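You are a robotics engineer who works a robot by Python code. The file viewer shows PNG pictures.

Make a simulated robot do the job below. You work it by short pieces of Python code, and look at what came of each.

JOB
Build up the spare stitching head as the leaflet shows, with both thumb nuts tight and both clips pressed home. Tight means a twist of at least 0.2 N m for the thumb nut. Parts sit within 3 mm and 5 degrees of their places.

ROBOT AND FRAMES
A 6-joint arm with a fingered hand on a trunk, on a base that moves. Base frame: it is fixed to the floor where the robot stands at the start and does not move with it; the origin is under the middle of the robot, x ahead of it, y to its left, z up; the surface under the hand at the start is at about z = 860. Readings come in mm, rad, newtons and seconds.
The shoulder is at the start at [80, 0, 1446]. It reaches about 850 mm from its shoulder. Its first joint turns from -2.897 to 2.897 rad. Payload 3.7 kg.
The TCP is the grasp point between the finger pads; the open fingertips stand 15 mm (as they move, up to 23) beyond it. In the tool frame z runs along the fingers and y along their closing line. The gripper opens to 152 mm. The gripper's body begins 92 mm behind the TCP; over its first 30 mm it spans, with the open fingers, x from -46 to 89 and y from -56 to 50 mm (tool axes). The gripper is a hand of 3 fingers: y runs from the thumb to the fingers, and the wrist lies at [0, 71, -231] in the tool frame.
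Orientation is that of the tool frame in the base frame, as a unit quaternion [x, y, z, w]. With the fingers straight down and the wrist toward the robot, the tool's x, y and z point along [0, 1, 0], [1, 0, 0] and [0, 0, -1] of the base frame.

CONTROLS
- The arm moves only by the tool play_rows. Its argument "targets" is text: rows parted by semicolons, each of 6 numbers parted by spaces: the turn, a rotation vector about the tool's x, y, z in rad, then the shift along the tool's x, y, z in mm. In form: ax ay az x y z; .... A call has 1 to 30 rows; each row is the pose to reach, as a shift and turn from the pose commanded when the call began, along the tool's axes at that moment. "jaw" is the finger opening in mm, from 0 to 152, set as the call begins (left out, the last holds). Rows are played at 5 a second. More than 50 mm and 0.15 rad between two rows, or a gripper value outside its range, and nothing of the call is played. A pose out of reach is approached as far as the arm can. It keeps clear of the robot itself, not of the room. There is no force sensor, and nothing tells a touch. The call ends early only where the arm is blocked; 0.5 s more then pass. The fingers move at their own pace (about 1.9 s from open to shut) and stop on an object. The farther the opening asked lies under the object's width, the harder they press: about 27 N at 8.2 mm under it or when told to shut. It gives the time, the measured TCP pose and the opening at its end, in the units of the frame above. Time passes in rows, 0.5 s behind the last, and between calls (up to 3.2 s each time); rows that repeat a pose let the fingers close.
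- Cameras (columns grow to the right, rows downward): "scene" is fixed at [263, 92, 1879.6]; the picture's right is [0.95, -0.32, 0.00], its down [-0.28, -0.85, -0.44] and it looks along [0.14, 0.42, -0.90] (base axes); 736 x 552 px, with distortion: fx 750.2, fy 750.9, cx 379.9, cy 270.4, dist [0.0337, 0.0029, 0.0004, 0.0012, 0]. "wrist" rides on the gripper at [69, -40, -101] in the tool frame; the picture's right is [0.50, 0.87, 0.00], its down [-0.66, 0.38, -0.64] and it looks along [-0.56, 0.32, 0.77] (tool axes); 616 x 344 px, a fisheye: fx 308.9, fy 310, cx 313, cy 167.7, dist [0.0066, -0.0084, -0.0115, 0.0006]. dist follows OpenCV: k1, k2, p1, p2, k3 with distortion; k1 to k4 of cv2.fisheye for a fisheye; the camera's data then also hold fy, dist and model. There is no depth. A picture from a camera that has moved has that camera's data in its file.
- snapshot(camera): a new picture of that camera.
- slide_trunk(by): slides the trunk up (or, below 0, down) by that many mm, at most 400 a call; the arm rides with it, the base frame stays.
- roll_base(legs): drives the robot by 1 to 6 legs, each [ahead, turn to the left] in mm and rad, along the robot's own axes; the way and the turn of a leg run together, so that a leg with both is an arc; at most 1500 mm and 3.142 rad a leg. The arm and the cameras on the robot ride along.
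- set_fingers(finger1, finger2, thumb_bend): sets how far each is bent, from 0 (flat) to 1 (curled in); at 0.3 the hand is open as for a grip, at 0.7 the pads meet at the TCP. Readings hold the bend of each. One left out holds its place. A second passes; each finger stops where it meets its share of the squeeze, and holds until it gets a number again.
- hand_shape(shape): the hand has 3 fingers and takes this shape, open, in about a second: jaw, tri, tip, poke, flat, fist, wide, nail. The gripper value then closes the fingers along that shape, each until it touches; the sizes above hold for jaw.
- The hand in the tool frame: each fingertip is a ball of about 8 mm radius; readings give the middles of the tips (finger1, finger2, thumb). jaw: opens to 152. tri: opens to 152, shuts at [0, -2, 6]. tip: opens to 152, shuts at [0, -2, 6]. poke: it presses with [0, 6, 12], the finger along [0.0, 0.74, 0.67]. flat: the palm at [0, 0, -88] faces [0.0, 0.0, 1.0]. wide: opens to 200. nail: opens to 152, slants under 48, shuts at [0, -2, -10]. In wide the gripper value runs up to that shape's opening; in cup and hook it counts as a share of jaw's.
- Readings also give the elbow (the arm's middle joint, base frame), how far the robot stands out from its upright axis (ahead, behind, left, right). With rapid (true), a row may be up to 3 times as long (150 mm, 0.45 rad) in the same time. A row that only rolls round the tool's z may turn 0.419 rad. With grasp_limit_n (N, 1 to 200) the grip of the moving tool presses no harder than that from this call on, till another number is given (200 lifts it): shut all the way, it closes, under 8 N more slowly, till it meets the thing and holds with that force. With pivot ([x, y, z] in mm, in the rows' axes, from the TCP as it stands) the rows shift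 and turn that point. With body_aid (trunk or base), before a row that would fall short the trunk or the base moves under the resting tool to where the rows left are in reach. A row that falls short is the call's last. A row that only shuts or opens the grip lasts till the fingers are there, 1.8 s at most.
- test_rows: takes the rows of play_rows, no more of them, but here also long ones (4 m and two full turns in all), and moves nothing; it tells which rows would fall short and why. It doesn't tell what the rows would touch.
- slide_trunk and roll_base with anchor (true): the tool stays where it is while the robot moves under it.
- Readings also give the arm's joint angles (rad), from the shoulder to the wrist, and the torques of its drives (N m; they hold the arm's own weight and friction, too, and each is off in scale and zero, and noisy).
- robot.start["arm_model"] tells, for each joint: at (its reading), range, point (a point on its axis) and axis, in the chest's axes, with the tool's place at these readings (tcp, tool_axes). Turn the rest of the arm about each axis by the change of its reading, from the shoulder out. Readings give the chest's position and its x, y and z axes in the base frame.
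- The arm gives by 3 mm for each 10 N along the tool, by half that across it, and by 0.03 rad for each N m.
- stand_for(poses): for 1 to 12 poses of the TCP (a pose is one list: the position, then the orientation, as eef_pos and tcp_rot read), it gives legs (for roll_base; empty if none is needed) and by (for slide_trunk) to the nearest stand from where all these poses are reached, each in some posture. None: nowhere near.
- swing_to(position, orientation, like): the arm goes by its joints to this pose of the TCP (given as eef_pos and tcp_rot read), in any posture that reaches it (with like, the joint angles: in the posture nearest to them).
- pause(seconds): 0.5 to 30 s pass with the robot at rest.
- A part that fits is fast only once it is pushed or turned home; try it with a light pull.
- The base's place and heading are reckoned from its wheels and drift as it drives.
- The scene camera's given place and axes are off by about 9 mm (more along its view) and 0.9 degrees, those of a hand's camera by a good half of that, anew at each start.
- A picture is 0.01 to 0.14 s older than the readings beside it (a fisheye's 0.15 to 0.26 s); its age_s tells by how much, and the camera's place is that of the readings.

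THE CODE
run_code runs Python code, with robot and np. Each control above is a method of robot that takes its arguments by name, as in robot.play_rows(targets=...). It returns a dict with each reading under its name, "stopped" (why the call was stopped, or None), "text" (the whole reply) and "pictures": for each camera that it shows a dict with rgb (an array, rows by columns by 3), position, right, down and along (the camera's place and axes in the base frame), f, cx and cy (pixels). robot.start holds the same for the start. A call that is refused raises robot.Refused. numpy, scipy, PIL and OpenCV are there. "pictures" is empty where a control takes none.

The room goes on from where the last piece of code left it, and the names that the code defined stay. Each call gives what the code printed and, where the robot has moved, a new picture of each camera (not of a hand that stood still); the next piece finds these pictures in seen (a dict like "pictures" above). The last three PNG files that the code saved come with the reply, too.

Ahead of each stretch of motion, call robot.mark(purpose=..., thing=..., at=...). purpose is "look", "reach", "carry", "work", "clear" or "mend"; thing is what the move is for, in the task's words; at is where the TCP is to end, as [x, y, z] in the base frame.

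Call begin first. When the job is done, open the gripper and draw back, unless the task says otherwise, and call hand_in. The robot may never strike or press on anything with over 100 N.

Request:
begin()

```text
The code runs in /workdir/runs/start0.
time_s: 0.0
eef_pos: [529.4, -89.1, 921.5]
tcp_rot: [0.707, 0.707, 0.001, 0.0]
finger_gap: 151.9
shape: jaw
bend: [0.3, 0.3, 0.3]
fingertips: [[73.6, 42.4, 5.9], [-72.7, 41.2, 5.8], [0.3, -84.0, 5.7]]
joint angles: [0.168, 0.866, 0.0, 0.456, -0.119, -2.011, -0.18]
joint torques: [-0.25, 18.77, -0.38, 1.63, -0.03, -0.38, -0.17]
elbow: [359.2, -47.8, 1254.8]
trunk travel left (down, up): [-807.0, 33.0]
robot x, y, heading: [0.6, -1.5, -0.003]
stands out: [656.0, 268.0, 304.0, 304.0]
chest position: [-0.2, 0.0, 1446.9]
chest axes: [[1.0, 0.0, 0.0], [0.0, 1.0, 0.0], [0.0, 0.0, 1.0]]
at 0 s; pictures: scene, wrist
```

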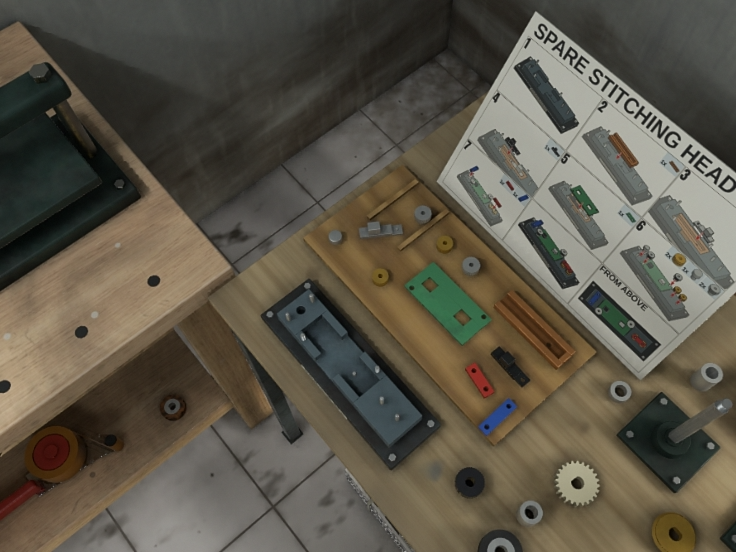

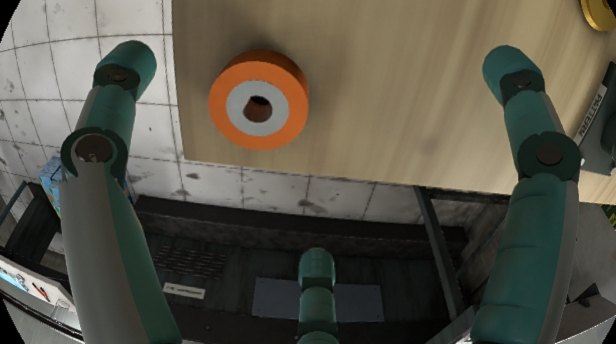

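```python
import numpy as np, cv2
from PIL import Image
print(robot.start.keys())
print(robot.start['text'])
print(robot.start['arm_model'])
for k,v in robot.start['pictures'].items():
    print(k,{a:b for a,b in v.items() if a!='rgb'})
def crop(rgb,x0,y0,x1,y1,s,name):
    im=Image.fromarray(rgb).crop((x0,y0,x1,y1)).resize((int((x1-x0)*s),int((y1-y0)*s)),Image.LANCZOS); im.save(name)
rgb=robot.start['pictures']['scene']['rgb']
crop(rgb,430,0,736,390,3.5,'a.png')
crop(rgb,250,160,610,480,3.5,'b.png')
```

```text
dict_keys(['stopped', 'text', 'time_s', 'eef_pos', 'tcp_rot', 'finger_gap', 'shape', 'bend', 'fingertips', 'joint angles', 'joint torques', 'elbow', 'trunk travel left (down, up)', 'robot x, y, heading', 'stands out', 'chest position', 'chest axes', 'pictures', 'arm_model'])
time_s: 0.0
eef_pos: [529.4, -89.1, 921.5]
tcp_rot: [0.707, 0.707, 0.001, 0.0]
finger_gap: 151.9
shape: jaw
bend: [0.3, 0.3, 0.3]
fingertips: [[73.6, 42.4, 5.9], [-72.7, 41.2, 5.8], [0.3, -84.0, 5.7]]
joint angles: [0.168, 0.866, 0.0, 0.456, -0.119, -2.011, -0.18]
joint torques: [-0.25, 18.77, -0.38, 1.63, -0.03, -0.38, -0.17]
elbow: [359.2, -47.8, 1254.8]
trunk travel left (down, up): [-807.0, 33.0]
robot x, y, heading: [0.6, -1.5, -0.003]
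stands out: [656.0, 268.0, 304.0, 304.0]
chest position: [-0.2, 0.0, 1446.9]
chest axes: [[1.0, 0.0, 0.0], [0.0, 1.0, 0.0], [0.0, 0.0, 1.0]]
{'at': [0.16825, 0.86603, 0.0, 0.45553, -0.11921, -2.0101, -0.18029], 'range': [[-2.86234, 2.86234], [-1.15192, 2.16421], [0.0, 0.0], [0.03491, 2.56563], [-2.86234, 2.86234], [-2.00713, 0.95993], [-3.00197, 3.00197]], 'point': [[79.9, 0.0, 98.3], [79.9, 0.0, 0.1], [156.8, -13.0, -66.3], [358.7, -47.3, -194.3], [430.2, -59.5, -248.9], [600.2, -88.3, -292.8], [555.2, -88.3, -346.4]], 'axis': [[0.0, 0.0, -1.0], [-0.1675, -0.9859, 0.0], [0.0, 0.0, 0.0], [-0.1675, -0.9859, 0.0], [0.9555, -0.1623, -0.2465], [-0.1374, -0.9838, 0.1153], [-0.6427, 0.0, -0.7661]], 'slides': [False, False, False, False, False, False, False], 'tcp': [529.5, -88.3, -523.4], 'tool_axes': [[0.0, 1.0, -0.0001], [1.0, 0.0, 0.0001], [0.0001, -0.0001, -1.0]]}
scene {'position': array([ 263. ,   92. , 1879.6]), 'right': array([ 0.9488, -0.3159,  0.    ]), 'down': array([-0.2839, -0.8526, -0.4388]), 'along': array([ 0.1386,  0.4163, -0.8986]), 'f': 750.2, 'cx': 379.9, 'cy': 270.4, 'fy': 750.9, 'dist': array([0.0337, 0.0029, 0.0004, 0.0012, 0.    ]), 'model': 'radial', 'age_s': 0.042}
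wrist {'position': array([ 490.2,  -17.4, 1022.4]), 'right': array([ 8.652e-01,  5.014e-01, -3.000e-04]), 'down': array([ 0.3837, -0.6618,  0.6441]), 'along': array([ 0.3227, -0.5575, -0.7649]), 'f': 308.9, 'cx': 313.0, 'cy': 167.7, 'fy': 310.0, 'dist': array([ 0.0066, -0.0084, -0.0115,  0.0006]), 'model': 'fisheye', 'age_s': 0.19}
at 0 s; pictures: a.png, b.png
```

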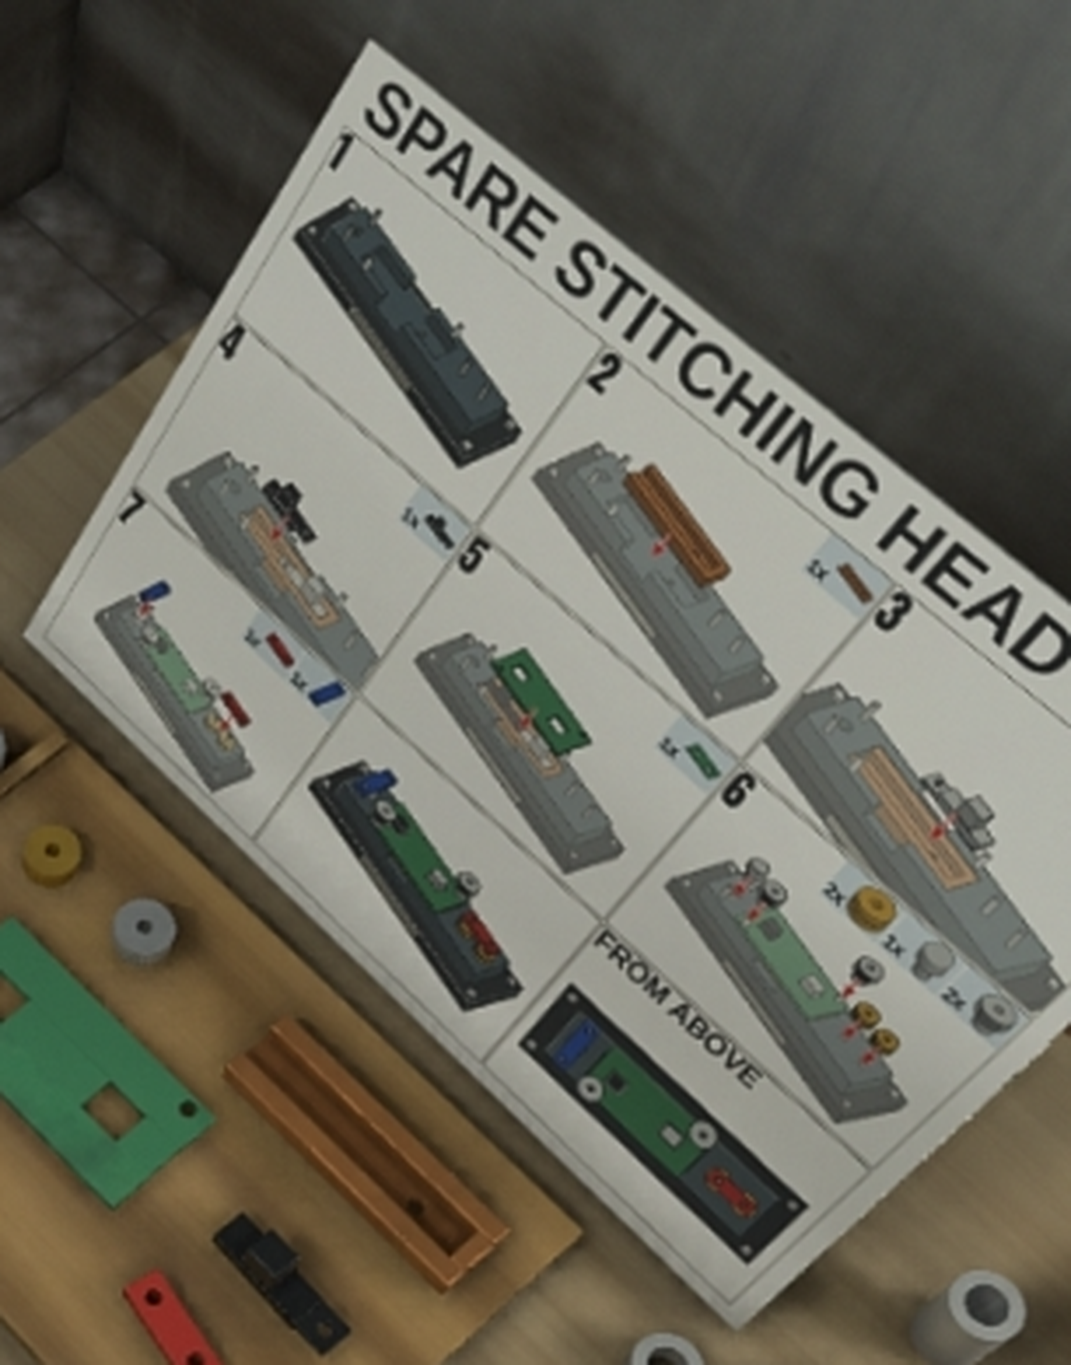

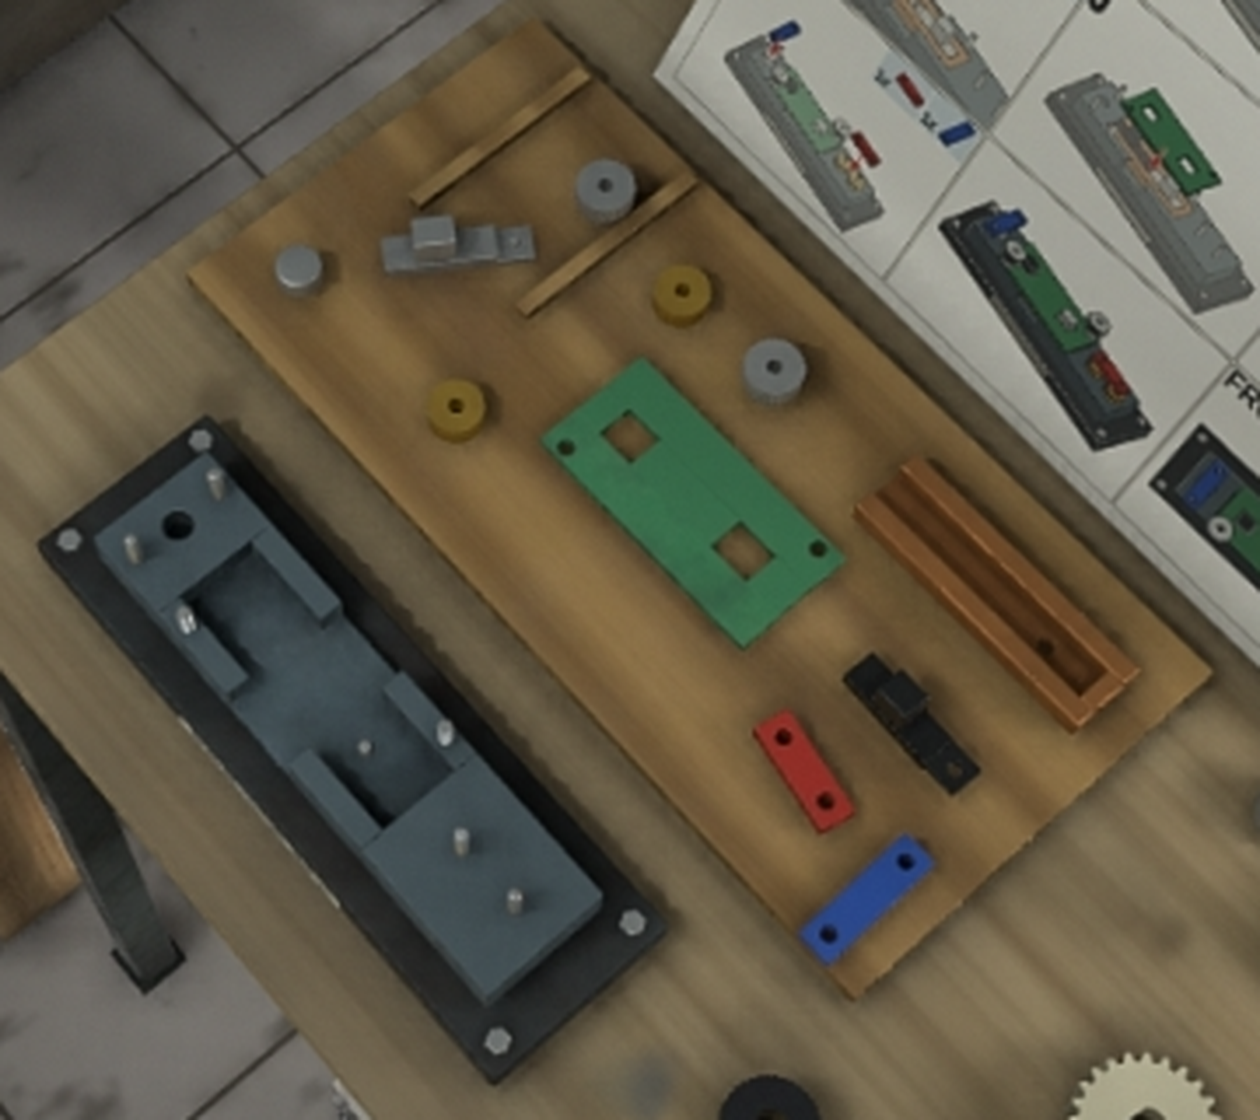

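```python
ims=[robot.snapshot(camera='scene')['pictures']['scene']['rgb'].astype(float) for i in range(12)]
print([np.abs(i-ims[0]).mean() for i in ims])
S0=np.mean(ims,0)
SC=robot.start['pictures']['scene']
def cropf(img,x0,y0,x1,y1,s,name,gamma=1.0,gain=1.0):
    a=np.asarray(img,np.float32)[y0:y1,x0:x1]
    a=cv2.resize(a,None,fx=s,fy=s,interpolation=cv2.INTER_CUBIC)
    a=255*np.clip(a*gain/255,0,1)**gamma
    Image.fromarray(a.astype(np.uint8)).save(name)
cropf(S0,570,110,736,330,6,'a.png',0.8)
cropf(S0,445,110,620,300,6,'b.png',0.8)
cropf(S0,570,250,680,375,9,'c.png',0.7)
```

```text
[np.float64(0.0), np.float64(0.826917270531401), np.float64(0.8254822713190506), np.float64(0.8262649981621508), np.float64(0.8273611439298467), np.float64(0.8258506616257089), np.float64(0.8259433745536652), np.float64(0.8250589096303298), np.float64(0.8283243738185255), np.float64(0.8261460302457467), np.float64(0.8270748004620878), np.float64(0.8258785575509346)]
at 0 s; pictures: a.png, b.png, c.png
```

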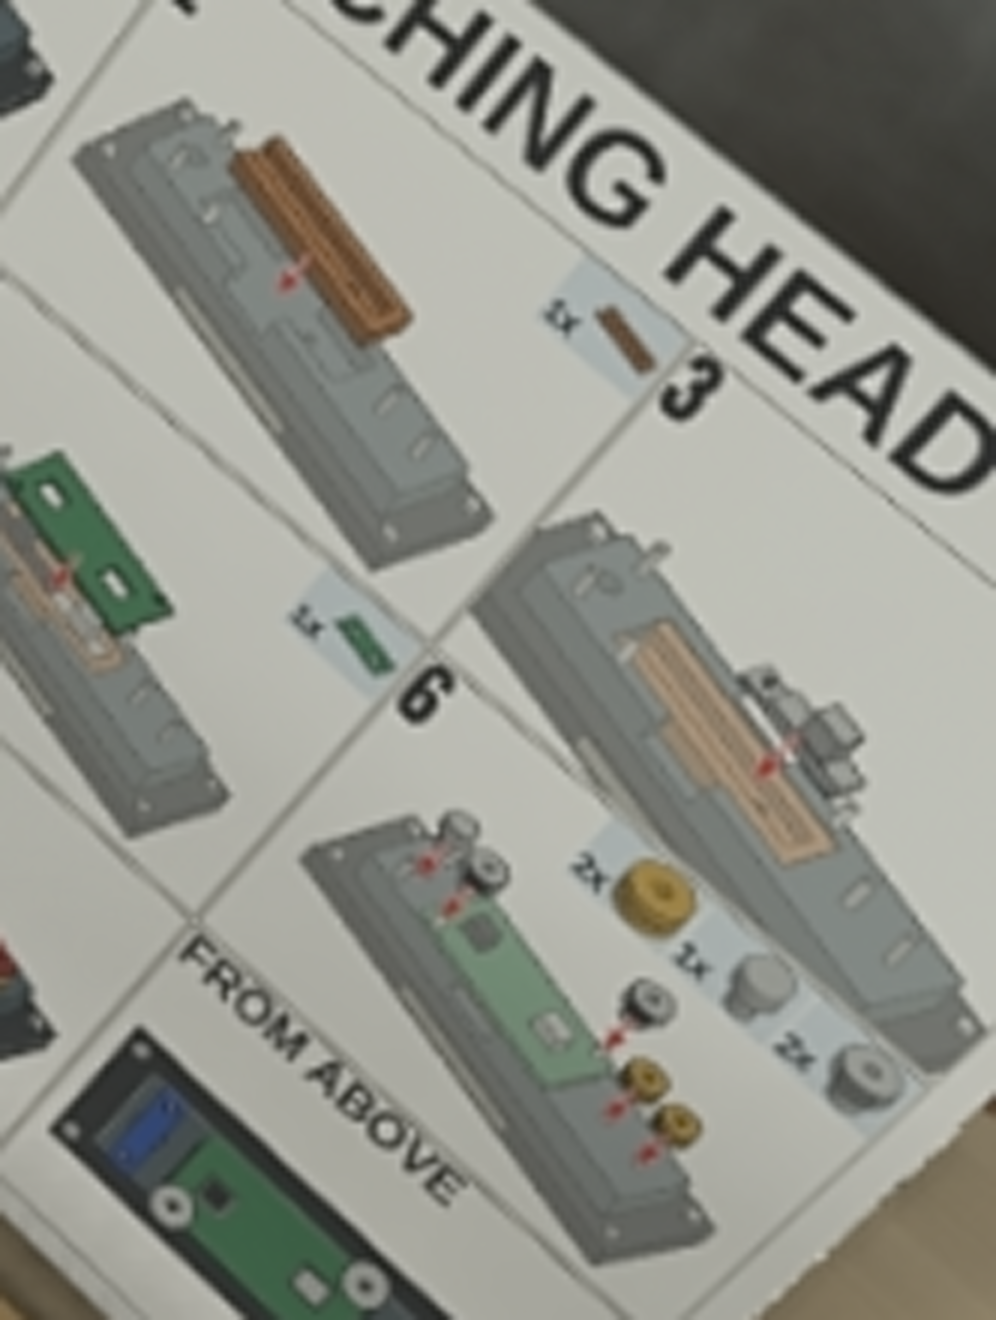

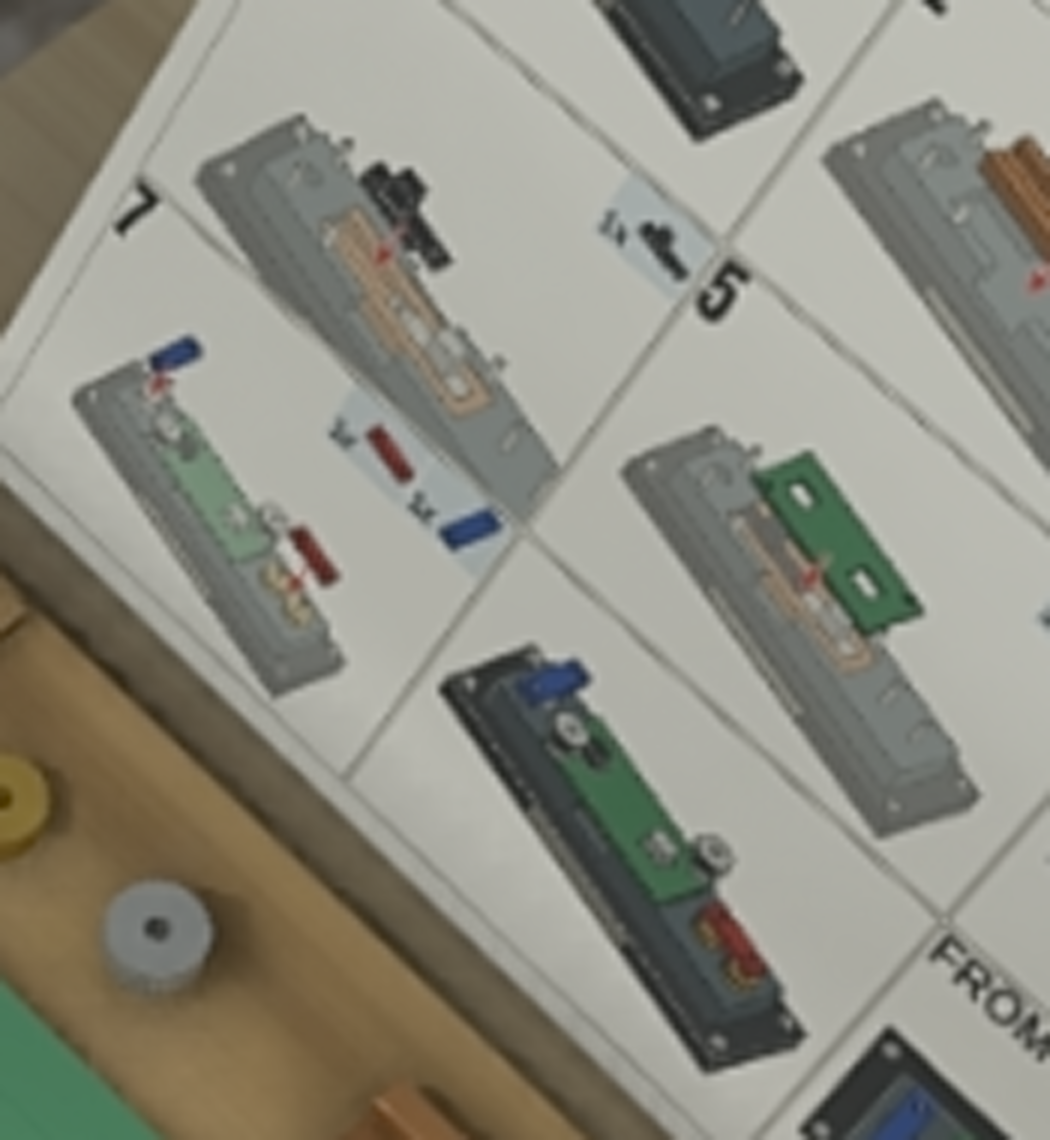

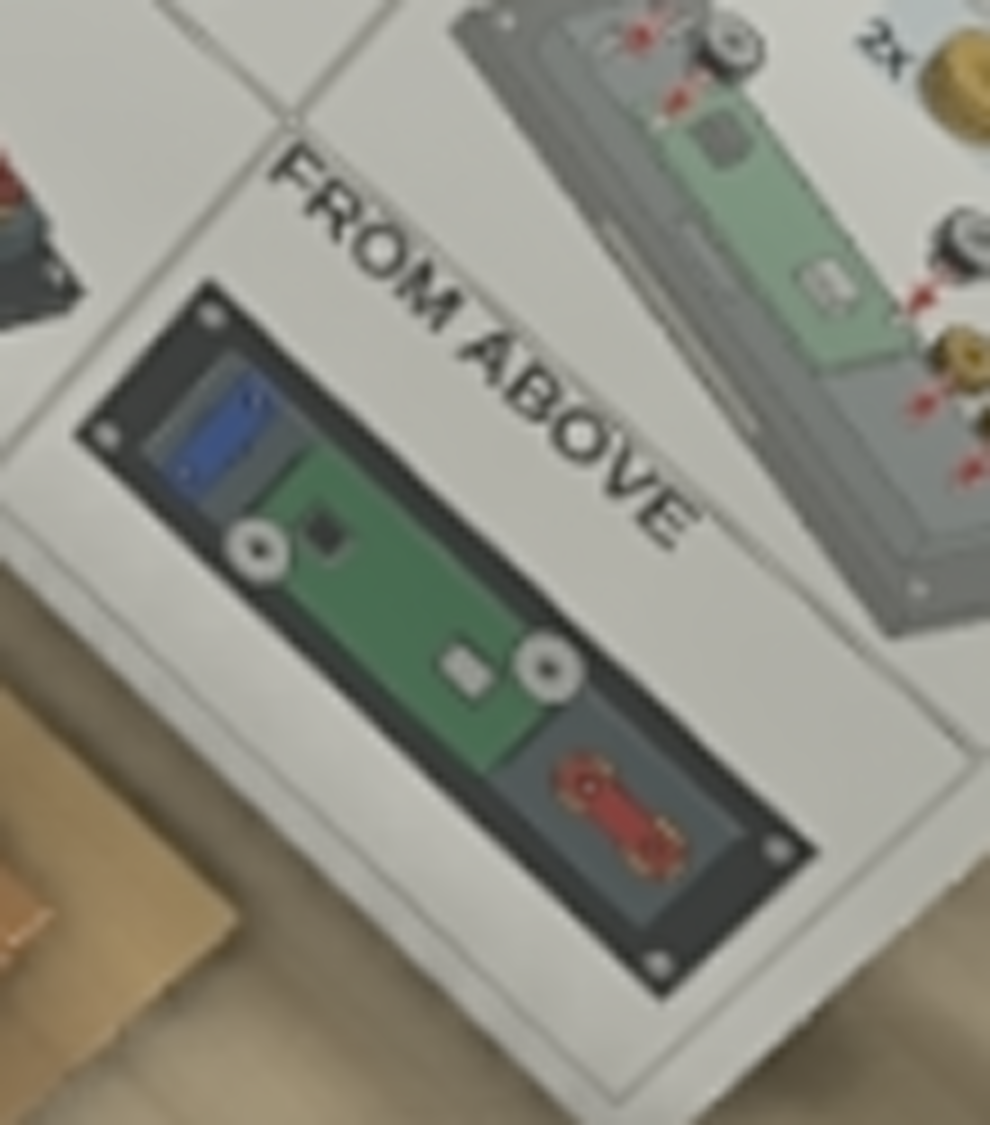

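```python
def camR(c): return np.array([c['right'],c['down'],c['along']],float)
def Kof(c): return np.array([[c['f'],0,c['cx']],[0,c.get('fy',c['f']),c['cy']],[0,0,1.]])
def proj(c,P):
    P=np.asarray(P,float); sh=P.shape[:-1]
    Q=(P.reshape(-1,3)-c['position'])@camR(c).T
    d=c['dist']
    if c['model']=='fisheye':
        r=np.hypot(Q[:,0],Q[:,1]); th=np.arctan2(r,Q[:,2])
        td=th*(1+d[0]*th**2+d[1]*th**4+d[2]*th**6+d[3]*th**8)
        s=td/np.maximum(r,1e-9)
        x=Q[:,0]*s;y=Q[:,1]*s
    else:
        a=Q[:,0]/Q[:,2];b=Q[:,1]/Q[:,2];r2=a*a+b*b
        k=1+d[0]*r2+d[1]*r2**2+d[4]*r2**3
        x=a*k+2*d[2]*a*b+d[3]*(r2+2*a*a); y=b*k+d[2]*(r2+2*b*b)+2*d[3]*a*b
    return np.stack([c['f']*x+c['cx'],c['fy']*y+c['cy']],-1).reshape(sh+(2,))
def ray(c,uv):
    uv=np.asarray(uv,float).reshape(-1,1,2)
    if c['model']=='fisheye':
        x=(uv[:,0,0]-c['cx'])/c['f'];y=(uv[:,0,1]-c['cy'])/c['fy'];td=np.hypot(x,y);th=td.copy();d=c['dist']
        for i in range(30): th=td/(1+d[0]*th**2+d[1]*th**4+d[2]*th**6+d[3]*th**8)
        s=np.sin(th)/np.maximum(td,1e-9)
        v=np.stack([x*s,y*s,np.cos(th)],-1)
    else:
        n=cv2.undistortPoints(uv,Kof(c),np.array(c['dist'])).reshape(-1,2)
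        v=np.c_[n,np.ones(len(n))]
    v=v@camR(c); return v/np.linalg.norm(v,axis=1,keepdims=True)
def onz(c,uv,z):
    v=ray(c,uv); t=(z-c['position'][2])/v[:,2]
    return c['position']+v*t[:,None]
def ortho(c,img,x0,x1,y0,y1,z,s,name=None,gamma=1.0,grid=20,gain=1.0):
    # picture: right = -y, up = +x
    ys=np.arange(y1,y0,-1/s);xs=np.arange(x1,x0,-1/s)
    Y,X=np.meshgrid(ys,xs);P=np.stack([X,Y,np.full_like(X,z)],-1)
    uv=proj(c,P).astype(np.float32)
    o=cv2.remap(np.asarray(img,np.float32),uv[...,0],uv[...,1],cv2.INTER_CUBIC)
    o=(255*np.clip(o*gain/255,0,1)**gamma).astype(np.uint8).copy()
    if grid:
        for x in np.arange(np.ceil(x0/grid)*grid,x1,grid):
            r=int(round((x1-x)*s)); cv2.line(o,(0,r),(8,r),(255,255,0),1); cv2.putText(o,'%d'%x,(10,r+4),0,0.4,(255,255,0),1)
            for y in np.arange(np.ceil(y0/grid)*grid,y1,grid):
                q=int(round((y1-y)*s)); cv2.circle(o,(q,r),1,(255,255,0),-1)
        for y in np.arange(np.ceil(y0/grid)*grid,y1,grid):
            q=int(round((y1-y)*s)); cv2.putText(o,'%d'%y,(q-12,12),0,0.4,(255,255,0),1)
    if name: Image.fromarray(o).save(name)
    return o
print(onz(SC,[[262,316],[310,279],[440,425],[392,469],[305,238],[403,166],[596,352],[494,445],[437,182],[641,378]],860))
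ortho(SC,S0,230,680,200,680,870,2.6,'a.png',0.8)
# leaflet
src=np.float32([[536,11],[437,182],[641,378],[736,295]])
A=cv2.resize(S0.astype(np.float32),None,fx=1,fy=1)
src=np.float32([[(605/3.5)+430,345/3.5],[(895/3.5)+430,585/3.5],[(605/3.5)+430,922/3.5],[(356/3.5)+430,693/3.5]])
dst=np.float32([[480,100],[920,100],[920,740],[480,740]])
H=cv2.getPerspectiveTransform(src,dst)
w=cv2.warpPerspective(A,H,(1400,1100),flags=cv2.INTER_CUBIC)
Image.fromarray((255*np.clip(w/220,0,1)**0.8).astype(np.uint8)).save('b.png')
```

```text
[[232.50054286 548.44038862 860.        ]
 [315.96735896 583.92947918 860.        ]
 [423.94338211 314.62501536 860.        ]
 [342.31041804 279.32535727 860.        ]
 [328.04698213 653.71984618 860.        ]
 [515.23985962 731.12367321 860.        ]
 [672.53306828 343.58548526 860.        ]
 [483.74804871 266.13167968 860.        ]
 [556.89694365 684.97933613 860.        ]
 [715.30409983 288.89839859 860.        ]]
at 0 s; pictures: a.png, b.png
```

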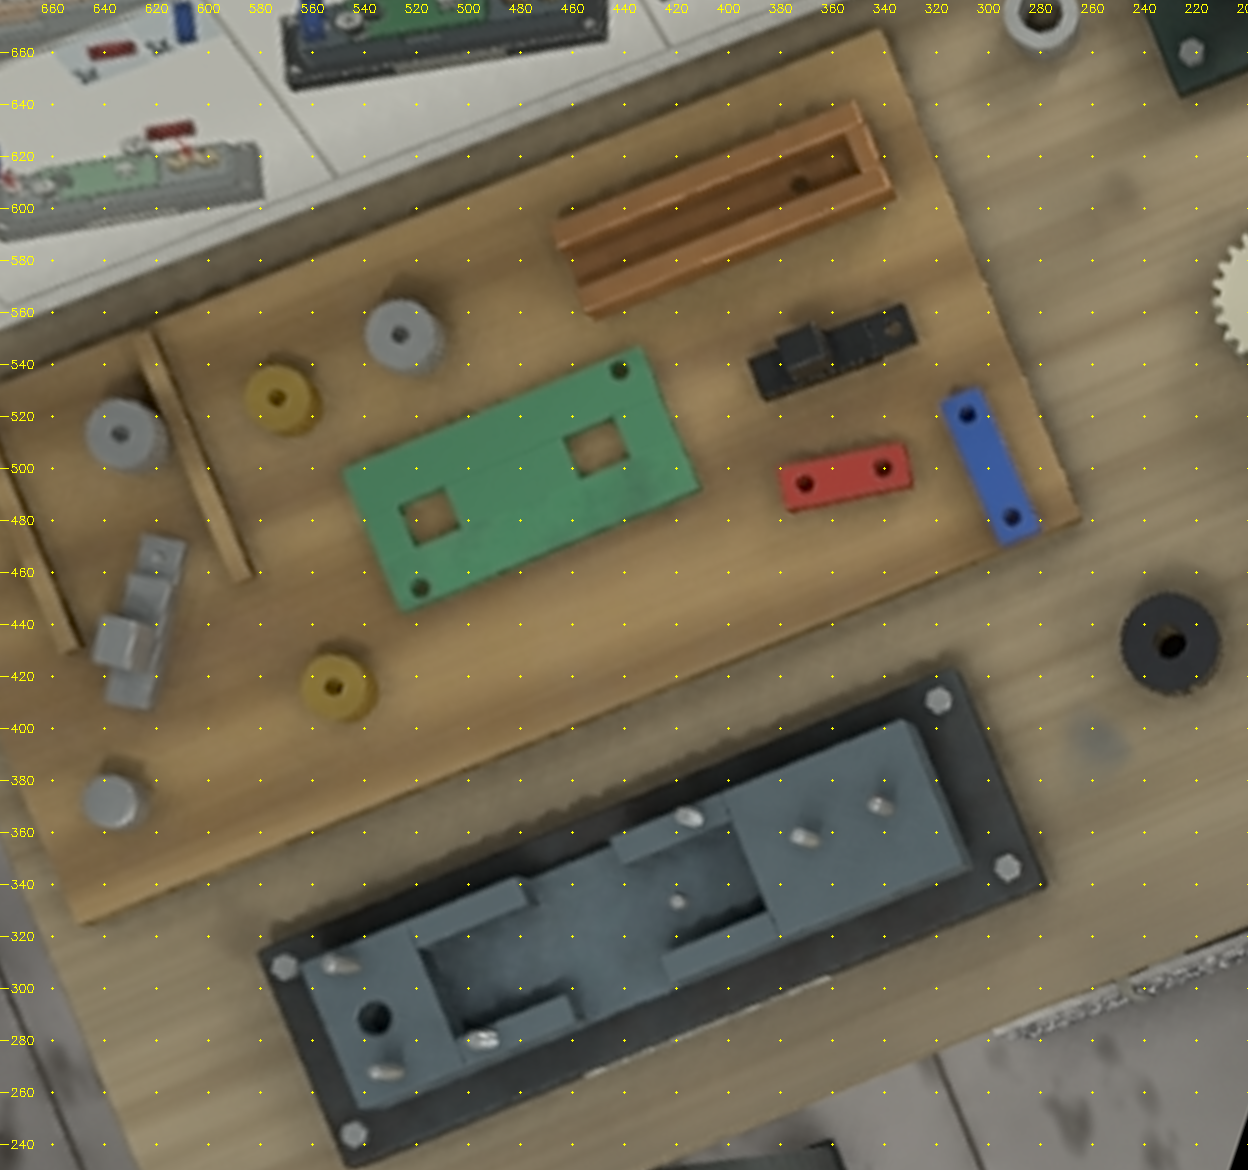

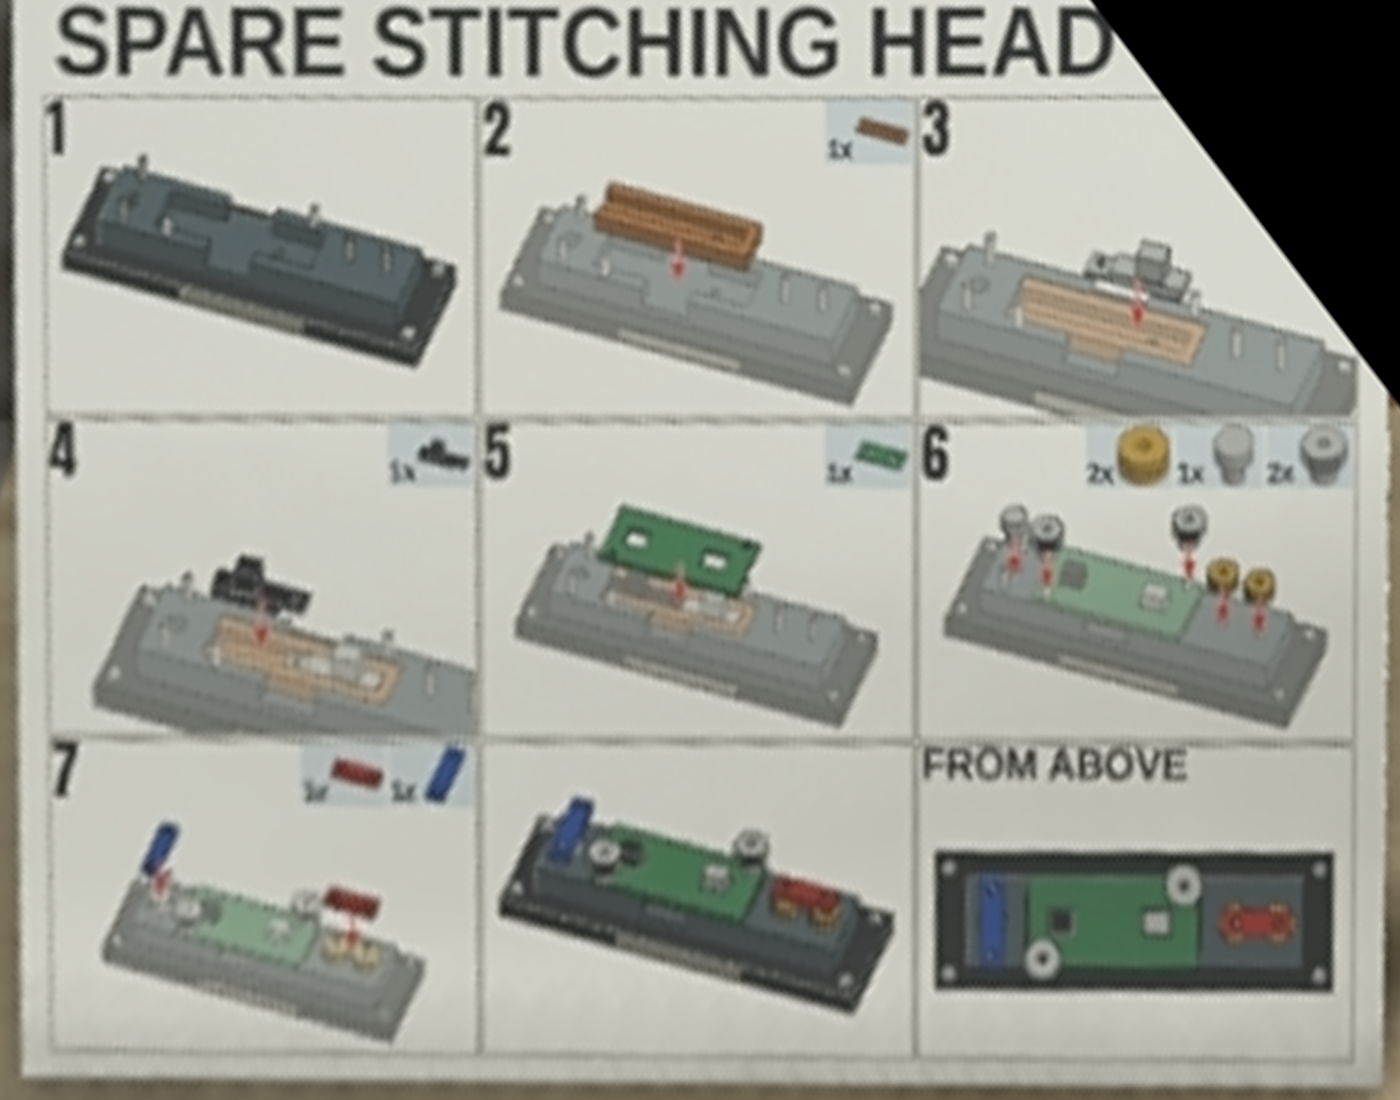

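```python
from scipy.spatial.transform import Rotation as Rot
from scipy.optimize import least_squares
ortho(SC,S0,-300,900,-100,1100,860,1.0,'a.png',0.8,grid=100)
ortho(SC,S0,-600,1200,0,1900,0,0.65,'b.png',0.7,grid=100)
AM=robot.start['arm_model']
IDX=[0,1,3,4,5,6]
q0=np.array(AM['at'])[IDX]; RNG=np.array(AM['range'])[IDX]; PT=np.array(AM['point'])[IDX]; AX=np.array(AM['axis'])[IDX]; AX/=np.linalg.norm(AX,axis=1,keepdims=True)
def rv2m(v): return cv2.Rodrigues(np.asarray(v,float))[0]
def fk(q,full=False):
    R=np.eye(3);t=np.zeros(3);pts=[]
    for i in range(6):
        pts.append(R@PT[i]+t)
        Ri=rv2m(AX[i]*(q[i]-q0[i])); ti=PT[i]-Ri@PT[i]
        t=R@ti+t;R=R@Ri
    p=R@np.array(AM['tcp'])+t; M=R@np.array(AM['tool_axes']).T
    return (p,M,pts) if full else (p,M)
print(np.linalg.norm(PT[2]-PT[1]),np.linalg.norm(PT[4]-PT[2]))
W0=robot.start['pictures']['wrist']
ortho(W0,W0['rgb'],200,900,-600,100,860,1.4,'c.png',0.7,grid=50)
```

```text
343.1589864771138 264.01799181116434
at 0 s; pictures: a.png, b.png, c.png
```

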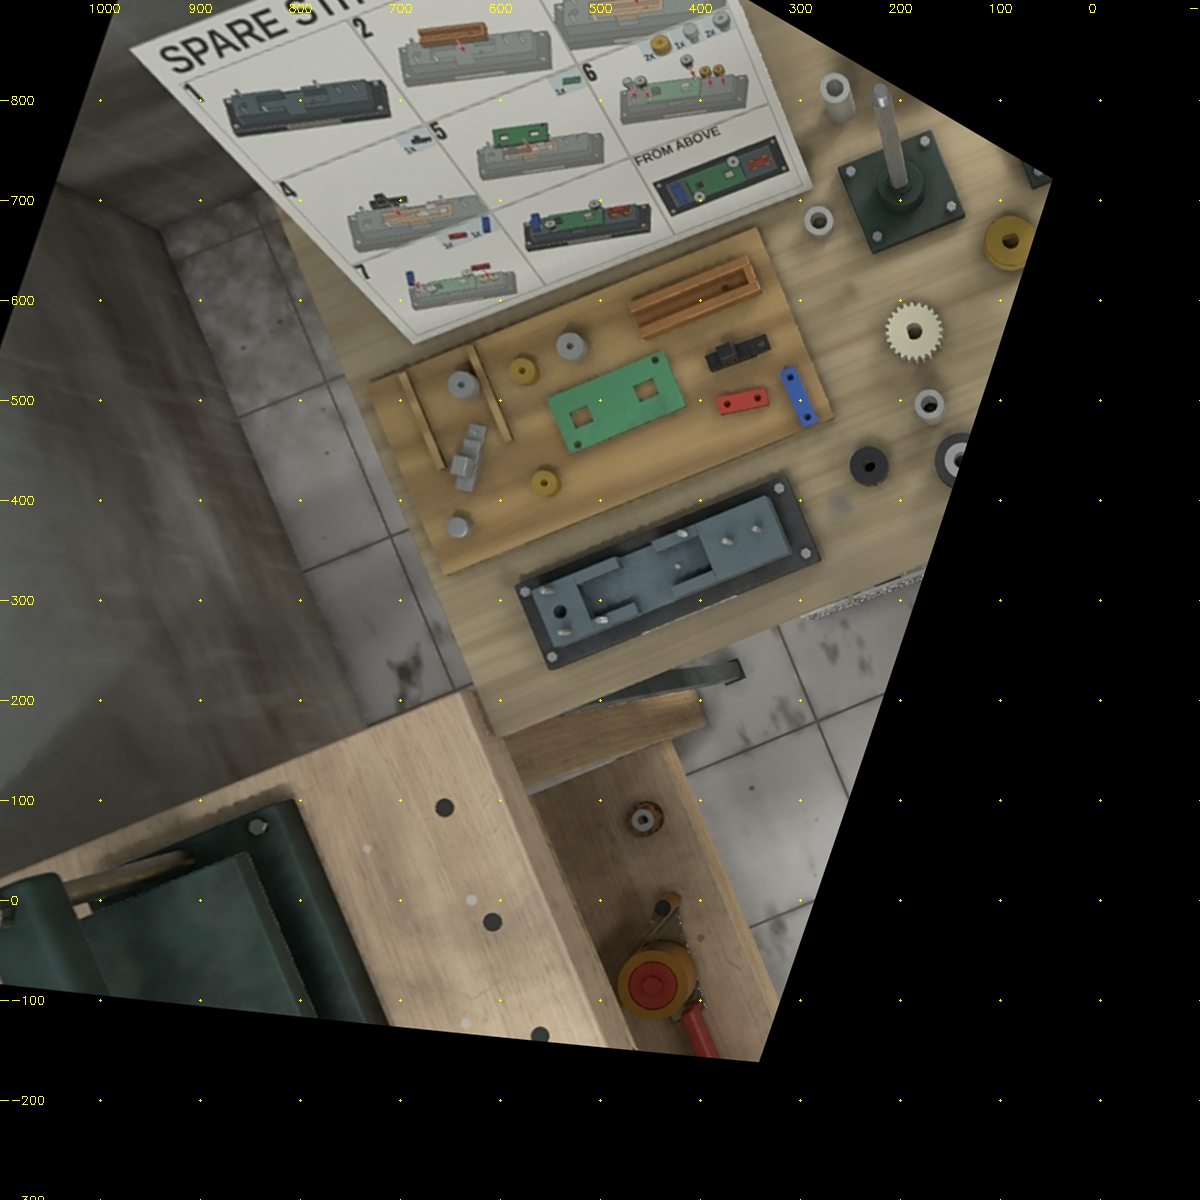

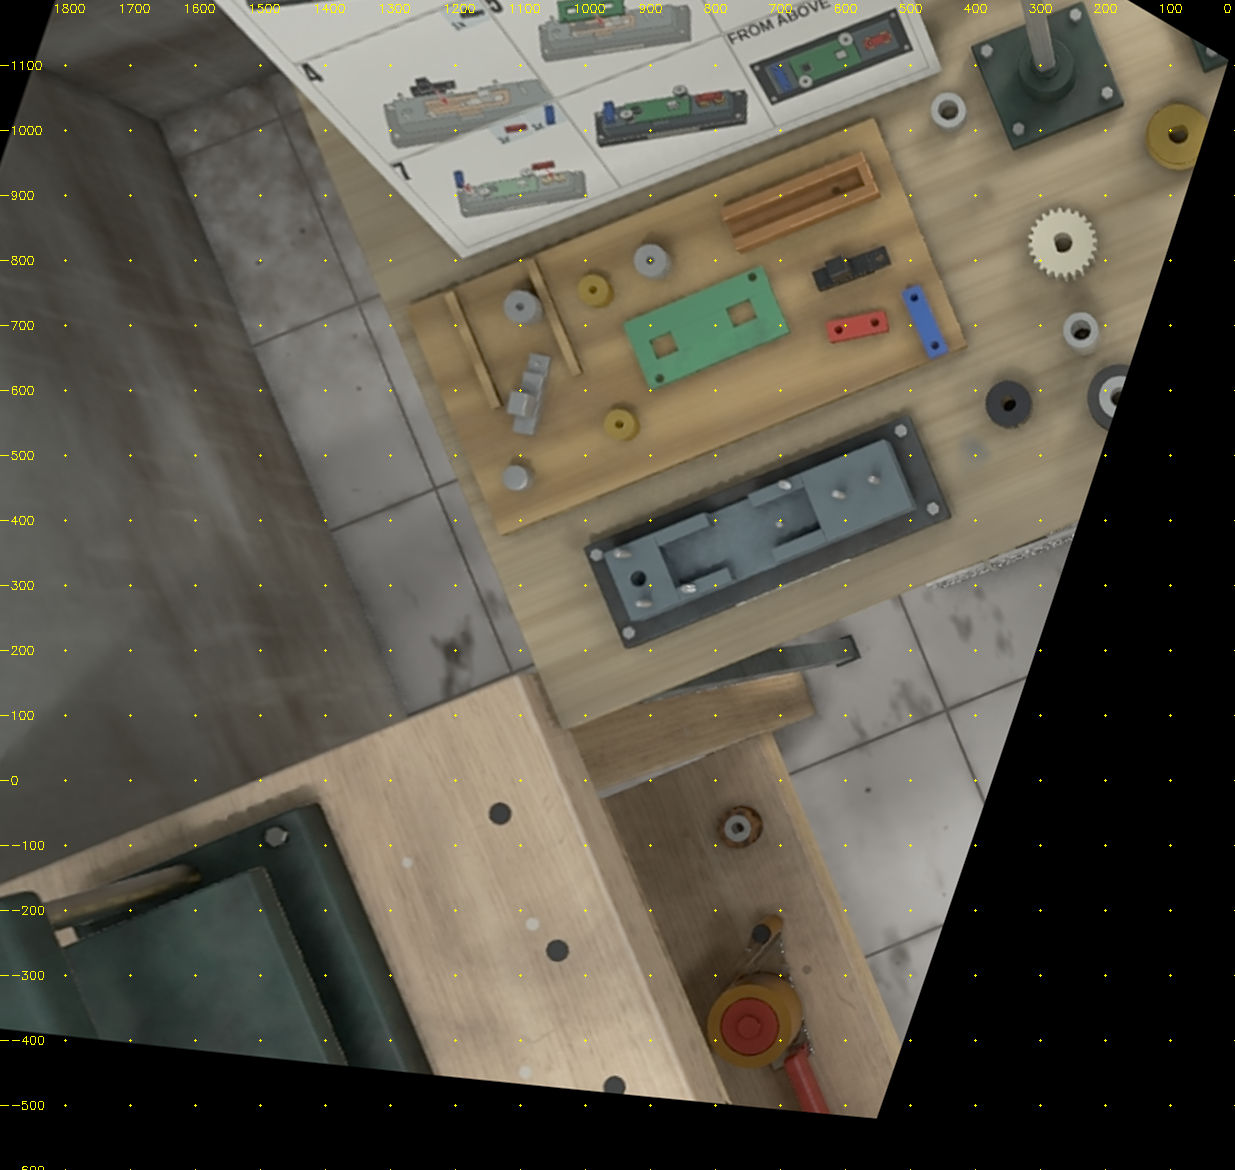

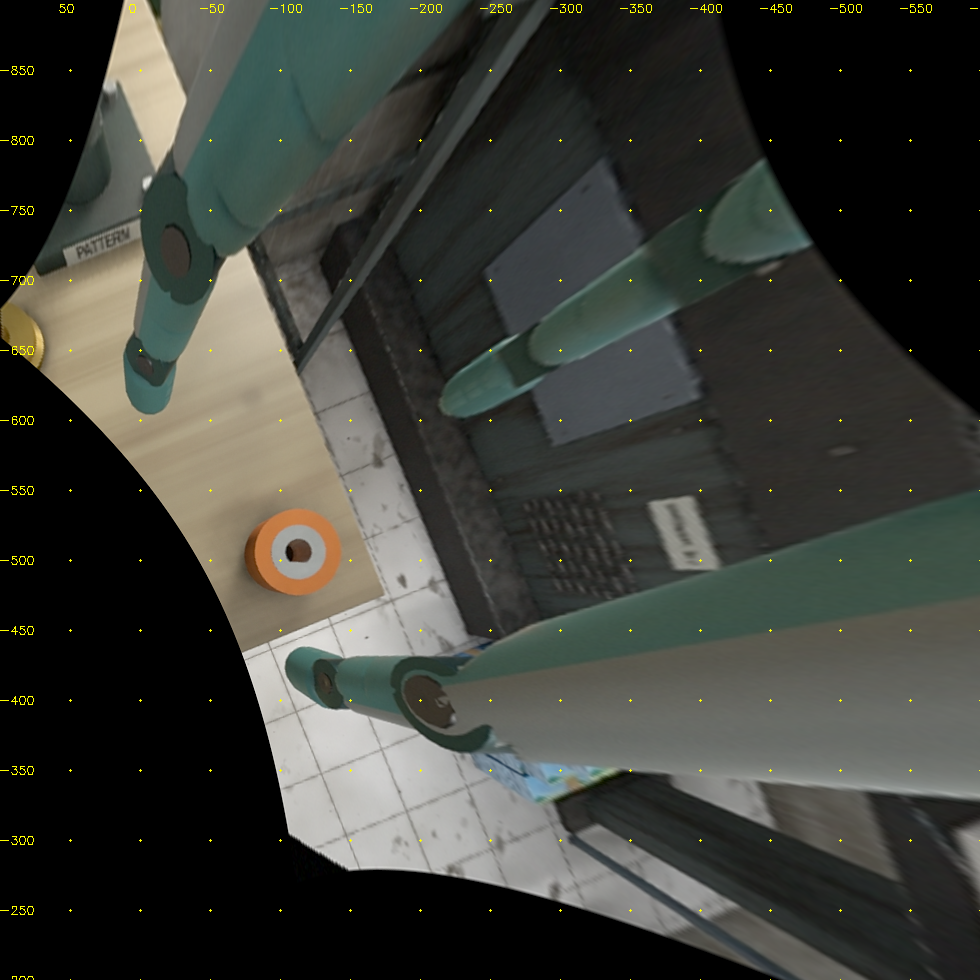

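```python
TH=np.radians(21.9); Nn=np.array([np.cos(TH),np.sin(TH),0]); Uu=np.array([np.sin(TH),-np.cos(TH),0])
def Rdown(az):
    # fingers down, tool y at azimuth az (deg)
    a=np.radians(az); y=np.array([np.cos(a),np.sin(a),0]); z=np.array([0,0,-1.]); return np.stack([np.cross(y,z),y,z],1)
TA=np.array(AM['tool_axes']).T
Wt=TA.T@(PT[4]-np.array(AM['tcp'])); A6t=TA.T@AX[5]
print(Wt,A6t)
L1=np.linalg.norm(PT[2]-PT[1]);L2=np.linalg.norm(PT[4]-PT[2])
def wrap(a): return (a+np.pi)%(2*np.pi)-np.pi
def ik(p,R):
    # chest frame, elbow-up, wrist pitch negative branch (and flipped)
    w=p+R@Wt-PT[1]; d=np.linalg.norm(w); rho=np.hypot(w[0],w[1])
    if d>L1+L2-1 or d<abs(L1-L2)+5: return []
    az=np.arctan2(w[1],w[0]); el=np.arctan2(w[2],rho)
    al=np.arccos((L1**2+d*d-L2**2)/(2*L1*d)); be=np.pi-np.arccos((L1**2+L2**2-d*d)/(2*L1*L2))
    out=[]
    for sg in (-1,):
        e1=el+sg*al; e2=e1-sg*be
        q=np.zeros(6); q[0]=-az; q[1]=q0[1]+(e1-E10); q[2]=q0[2]+((e2-e1)-(E20-E10))
        R3=rv2m(AX[0]*(q[0]-q0[0]))@rv2m(AX[1]*(q[1]-q0[1]))@rv2m(AX[2]*(q[2]-q0[2]))
        M=R3.T@R@TA.T
        a=M@AX[5]; f=AX[3]
        ang=np.arccos(np.clip(a@f,-1,1))
        for s in (-1,1):
            q2=q.copy(); q2[4]=s*ang
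            b=rv2m(AX[4]*(q2[4]-q0[4]))@AX[5]
            ap=a-f*(a@f);bp=b-f*(b@f)
            d4=np.arctan2(np.cross(bp,ap)@f,bp@ap); q2[3]=wrap(q0[3]+d4)
            Rr=(rv2m(AX[3]*d4)@rv2m(AX[4]*(q2[4]-q0[4]))).T@M
            q2[5]=wrap(q0[5]+cv2.Rodrigues(Rr)[0].ravel()@AX[5])
            out.append(q2)
    return out
v=PT[2]-PT[1];E10=np.arctan2(v[2],np.hypot(v[0],v[1]));v=PT[4]-PT[2];E20=np.arctan2(v[2],np.hypot(v[0],v[1]))
print(E10,E20,ik(np.array(AM['tcp']),TA),q0)
for qq in ik(np.array([450,100,-500.]),Rdown(100)): print(qq,fk(qq))
```

```text
[-2.3060000e-02  7.0723060e+01 -2.3059293e+02] [ 7.66110534e-05 -6.42785448e-01  7.66046263e-01]
-0.6022539044116367 -0.38232718220136935 [array([ 0.16810808,  0.86602998,  0.45553007, -0.11911084, -2.01004444,
       -0.18013911]), array([0.16810808, 0.86602998, 0.45553007, 3.02256983, 2.01004444,
       2.96155688])] [ 0.16825  0.86603  0.45553 -0.11921 -2.0101  -0.18029]
[-0.44271338  0.30487943  1.57246629 -0.73994642 -1.97549818 -1.57148519] (array([ 449.98050415,  100.05477881, -500.04710249]), array([[-9.84799723e-01, -1.73693720e-01,  5.42885083e-05],
       [-1.73693729e-01,  9.84799727e-01,  9.53063927e-06],
       [-5.51187197e-05, -4.38019959e-08, -1.00000001e+00]]))
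[-0.44271338  0.30487943  1.57246629  2.4017304   1.97549818  1.57020754] (array([ 449.98362353,   99.98159752, -499.8998937 ]), array([[-9.84815787e-01, -1.73602621e-01, -5.42978327e-05],
       [-1.73602630e-01,  9.84815790e-01, -9.52469250e-06],
       [ 5.51268741e-05,  4.61784870e-08, -1.00000001e+00]]))
at 0 s; pictures: none, as the robot has not moved
```

```python
def feas(P,az,base,hd,cz,m=0.04):
    Rb=rv2m([0,0,hd]); p=Rb.T@(np.array(P,float)-np.array([base[0],base[1],cz])); R=Rb.T@Rdown(az)
    for q in ik(p,R):
        if np.all(q>RNG[:,0]+m) and np.all(q<RNG[:,1]-m) and q[2]>0.25: return q
    return None
parts={'chan':(598,402,880),'gslid':(432,628,885),'bslid':(545,372,885),'cover':(496,480,875),'rol1':(527,573,878),'rol2':(416,552,878),'nut1':(551,526,882),'nut2':(513,632,882),'pin':(372,635,882),'red':(496,355,875),'blue':(501,299,875),
'Amid':(318,448,890),'AnutL':(279,490,910),'AnutR':(363,410,910),'Apin':(288,530,905),'Arol':(366,350,900)}
def report(nb,ub,hd,cz,dz=0):
    base=nb*Nn+ub*Uu; print('base',base.round(),'hd',hd,'cz',cz,' rel yaw -180..180 (0 = tool y along n)')
    for k,P in parts.items():
        s=''
        for a in range(-180,180,5):
            q=feas(np.array(P)+[0,0,dz],a+21.9,base,np.radians(hd),cz)
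            s+=('|' if a%90==0 else '#') if q is not None else '.'
        print('%-6s'%k,s)
report(60,-130,22,1400)
report(60,-130,22,1300)
report(130,-130,22,1400)
```

```text
base [  7. 143.   0.] hd 22 cz 1400  rel yaw -180..180 (0 = tool y along n)
chan   ..###########................................................###########
gslid  |####...#########...................................................####
bslid  ..################|####...........................####|################.
cover  |#...#############|####.................................################
rol1   .##...##................................................................
rol2   |###...###########|########.............................################
nut1   |#...######.........................................................####
nut2   ........................................................................
pin    |#####...#########|####.........................................########
red    ..################|######.......................######|################.
blue   .#################|####.........................######|###############..
Amid   |###....##########|######..................................#############
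AnutL  |#####....########|#######....................................##########
AnutR  |#....############|###....................................##############
Apin   |#####....########|#########.................................###########
Arol   |...##############|#.....................................###############
base [  7. 143.   0.] hd 22 cz 1300  rel yaw -180..180 (0 = tool y along n)
chan   ...###############|#..................................|################.
gslid  |####...##########|#####.....................................###########
bslid  ...###############|#.................................#|################.
cover  |....#############|######.............................|#################
rol1   |##...############.............................................#########
rol2   |###....##########|#######................................##############
nut1   |#...#############|.........................................############
nut2   |###...######.........................................................##
pin    |#####....########|###########...........................###############
red    ...###############......................................###############.
blue   ..##############.......................................##############...
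Amid   |###....##########|..............................................#######
AnutL  |####.....########|#................................................####
AnutR  |#.....#########................................................########
Apin   |#####....########|###............................................######
Arol   .....#########.................................................#########
base [ 72. 169.   0.] hd 22 cz 1400  rel yaw -180..180 (0 = tool y along n)
chan   ...###############|######........................#####|################.
gslid  |#####...#########|#########...............................#############
bslid  ..################|####............................###|################.
cover  |#...#############|#########........................##|#################
rol1   |###..############|###......................................############
rol2   |####...##########|###########.........................#################
nut1   |#...#############|####.................................################
nut2   |####..###########................................................######
pin    |######...########|##############.......................################
red    ...###############|##................................#|################.
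blue   .#################|................................###|###############..
Amid   |#####...#########|######.....................................##########
AnutL  |######....#######|#######......................................########
AnutR  |##....###########|##.......................................############
Apin   |#######...#######|########.....................................########
Arol   |....#############|........................................#############
at 0 s; pictures: none, as the robot has not moved
```

```python
report(60,-130,22,1447)
report(100,-130,22,1447)
report(100,-100,22,1475)
report(100,-130,70,1447)
report(100,-130,70,1447,60)
```

```text
base [  7. 143.   0.] hd 22 cz 1447  rel yaw -180..180 (0 = tool y along n)
chan   ..#####............................................................#####
gslid  ...###..##..............................................................
bslid  ..################.....................................################.
cover  |#...#############...........................................###########
rol1   ........................................................................
rol2   |####..###########|####......................................###########
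nut1   ........................................................................
nut2   ........................................................................
pin    |#####...#########...................................................###
red    ..################|########....................#######|################.
blue   .#################|##########............#############|###############..
Amid   |###...###########|#########............................################
AnutL  |#####...#########|#########...............................#############
AnutR  |##...############|######...............................################
Apin   |######...########|############..........................###############
Arol   |...##############|####...............................|#################
base [ 44. 158.   0.] hd 22 cz 1447  rel yaw -180..180 (0 = tool y along n)
chan   ..#############............................................#############
gslid  |#####..##########|................................................#####
bslid  ..################|#######......................######|################.
cover  |#...#############|######..............................#################
rol1   |###..#####...........................................................##
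rol2   |####...##########|##########...........................################
nut1   |##..#########....................................................######
nut2   ........................................................................
pin    |######...########|#####........................................########
red    ..################|#########..................########|################.
blue   .#################|#####......................########|###############..
Amid   |####...##########|########...............................##############
AnutL  |######...########|#########.................................###########
AnutR  |##...############|#####.................................###############
Apin   |######...########|###########.............................#############
Arol   |...##############|###.................................#################
base [ 55. 130.   0.] hd 22 cz 1475  rel yaw -180..180 (0 = tool y along n)
chan   ...########.....................................................########
gslid  .....##.##..............................................................
bslid  ...###############|###...............................#|#################
cover  |##...############|##.......................................############
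rol1   ........................................................................
rol2   |#####..##########|#####......................................##########
nut1   ........................................................................
nut2   ........................................................................
pin    |#######..########......................................................
red    ...###############|##############..........###########|#################
blue   ..################|#################|#################|################.
Amid   |#####...#########|############.........................################
AnutL  |#######...#######|#############...........................#############
AnutR  |###...###########|########.............................################
Apin   |#######...#######|################.....................################
Arol   |##..#############|######.............................|#################
base [ 44. 158.   0.] hd 70 cz 1447  rel yaw -180..180 (0 = tool y along n)
chan   .#######.......................................................########.
gslid  |###...###########...............................................#######
bslid  .#################|.................................##|###############..
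cover  |...##############|##..................................#################
rol1   |#..####...............................................................#
rol2   |##...############|#########..........................|#################
nut1   |...#####..........................................................#####
nut2   ........................................................................
pin    |####...##########|######....................................###########
red    .#################|#########..............############|###############..
blue   |#################|###########........################|#############...#
Amid   |##...############|######...............................################
AnutL  |####...##########|#######.................................#############
AnutR  |...##############|###.................................#################
Apin   |####...##########|#########..............................##############
Arol   ..################|#.................................#|################.
base [ 44. 158.   0.] hd 70 cz 1447  rel yaw -180..180 (0 = tool y along n)
chan   .##############..........................................#############..
gslid  |###...###########|#####...................................#############
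bslid  .#################|######....................#########|###############..
cover  |...##############|#########.....................#####|#################
rol1   |#...###########...............................................#########
rol2   |##...############|##########.......................##|#################
nut1   |...############.............................................###########
nut2   |##...######.........................................................###
pin    |####...##########|############........................#################
red    .#################|##............................#####|###############..
blue   |#################|#............................######|#############....
Amid   |##...############|###.....................................#############
AnutL  |####...##########|####.......................................##########
AnutR  |...##############|.......................................##############
Apin   |####....#########|#####.....................................###########
Arol   ..###############.......................................###############.
at 0 s; pictures: none, as the robot has not moved
```

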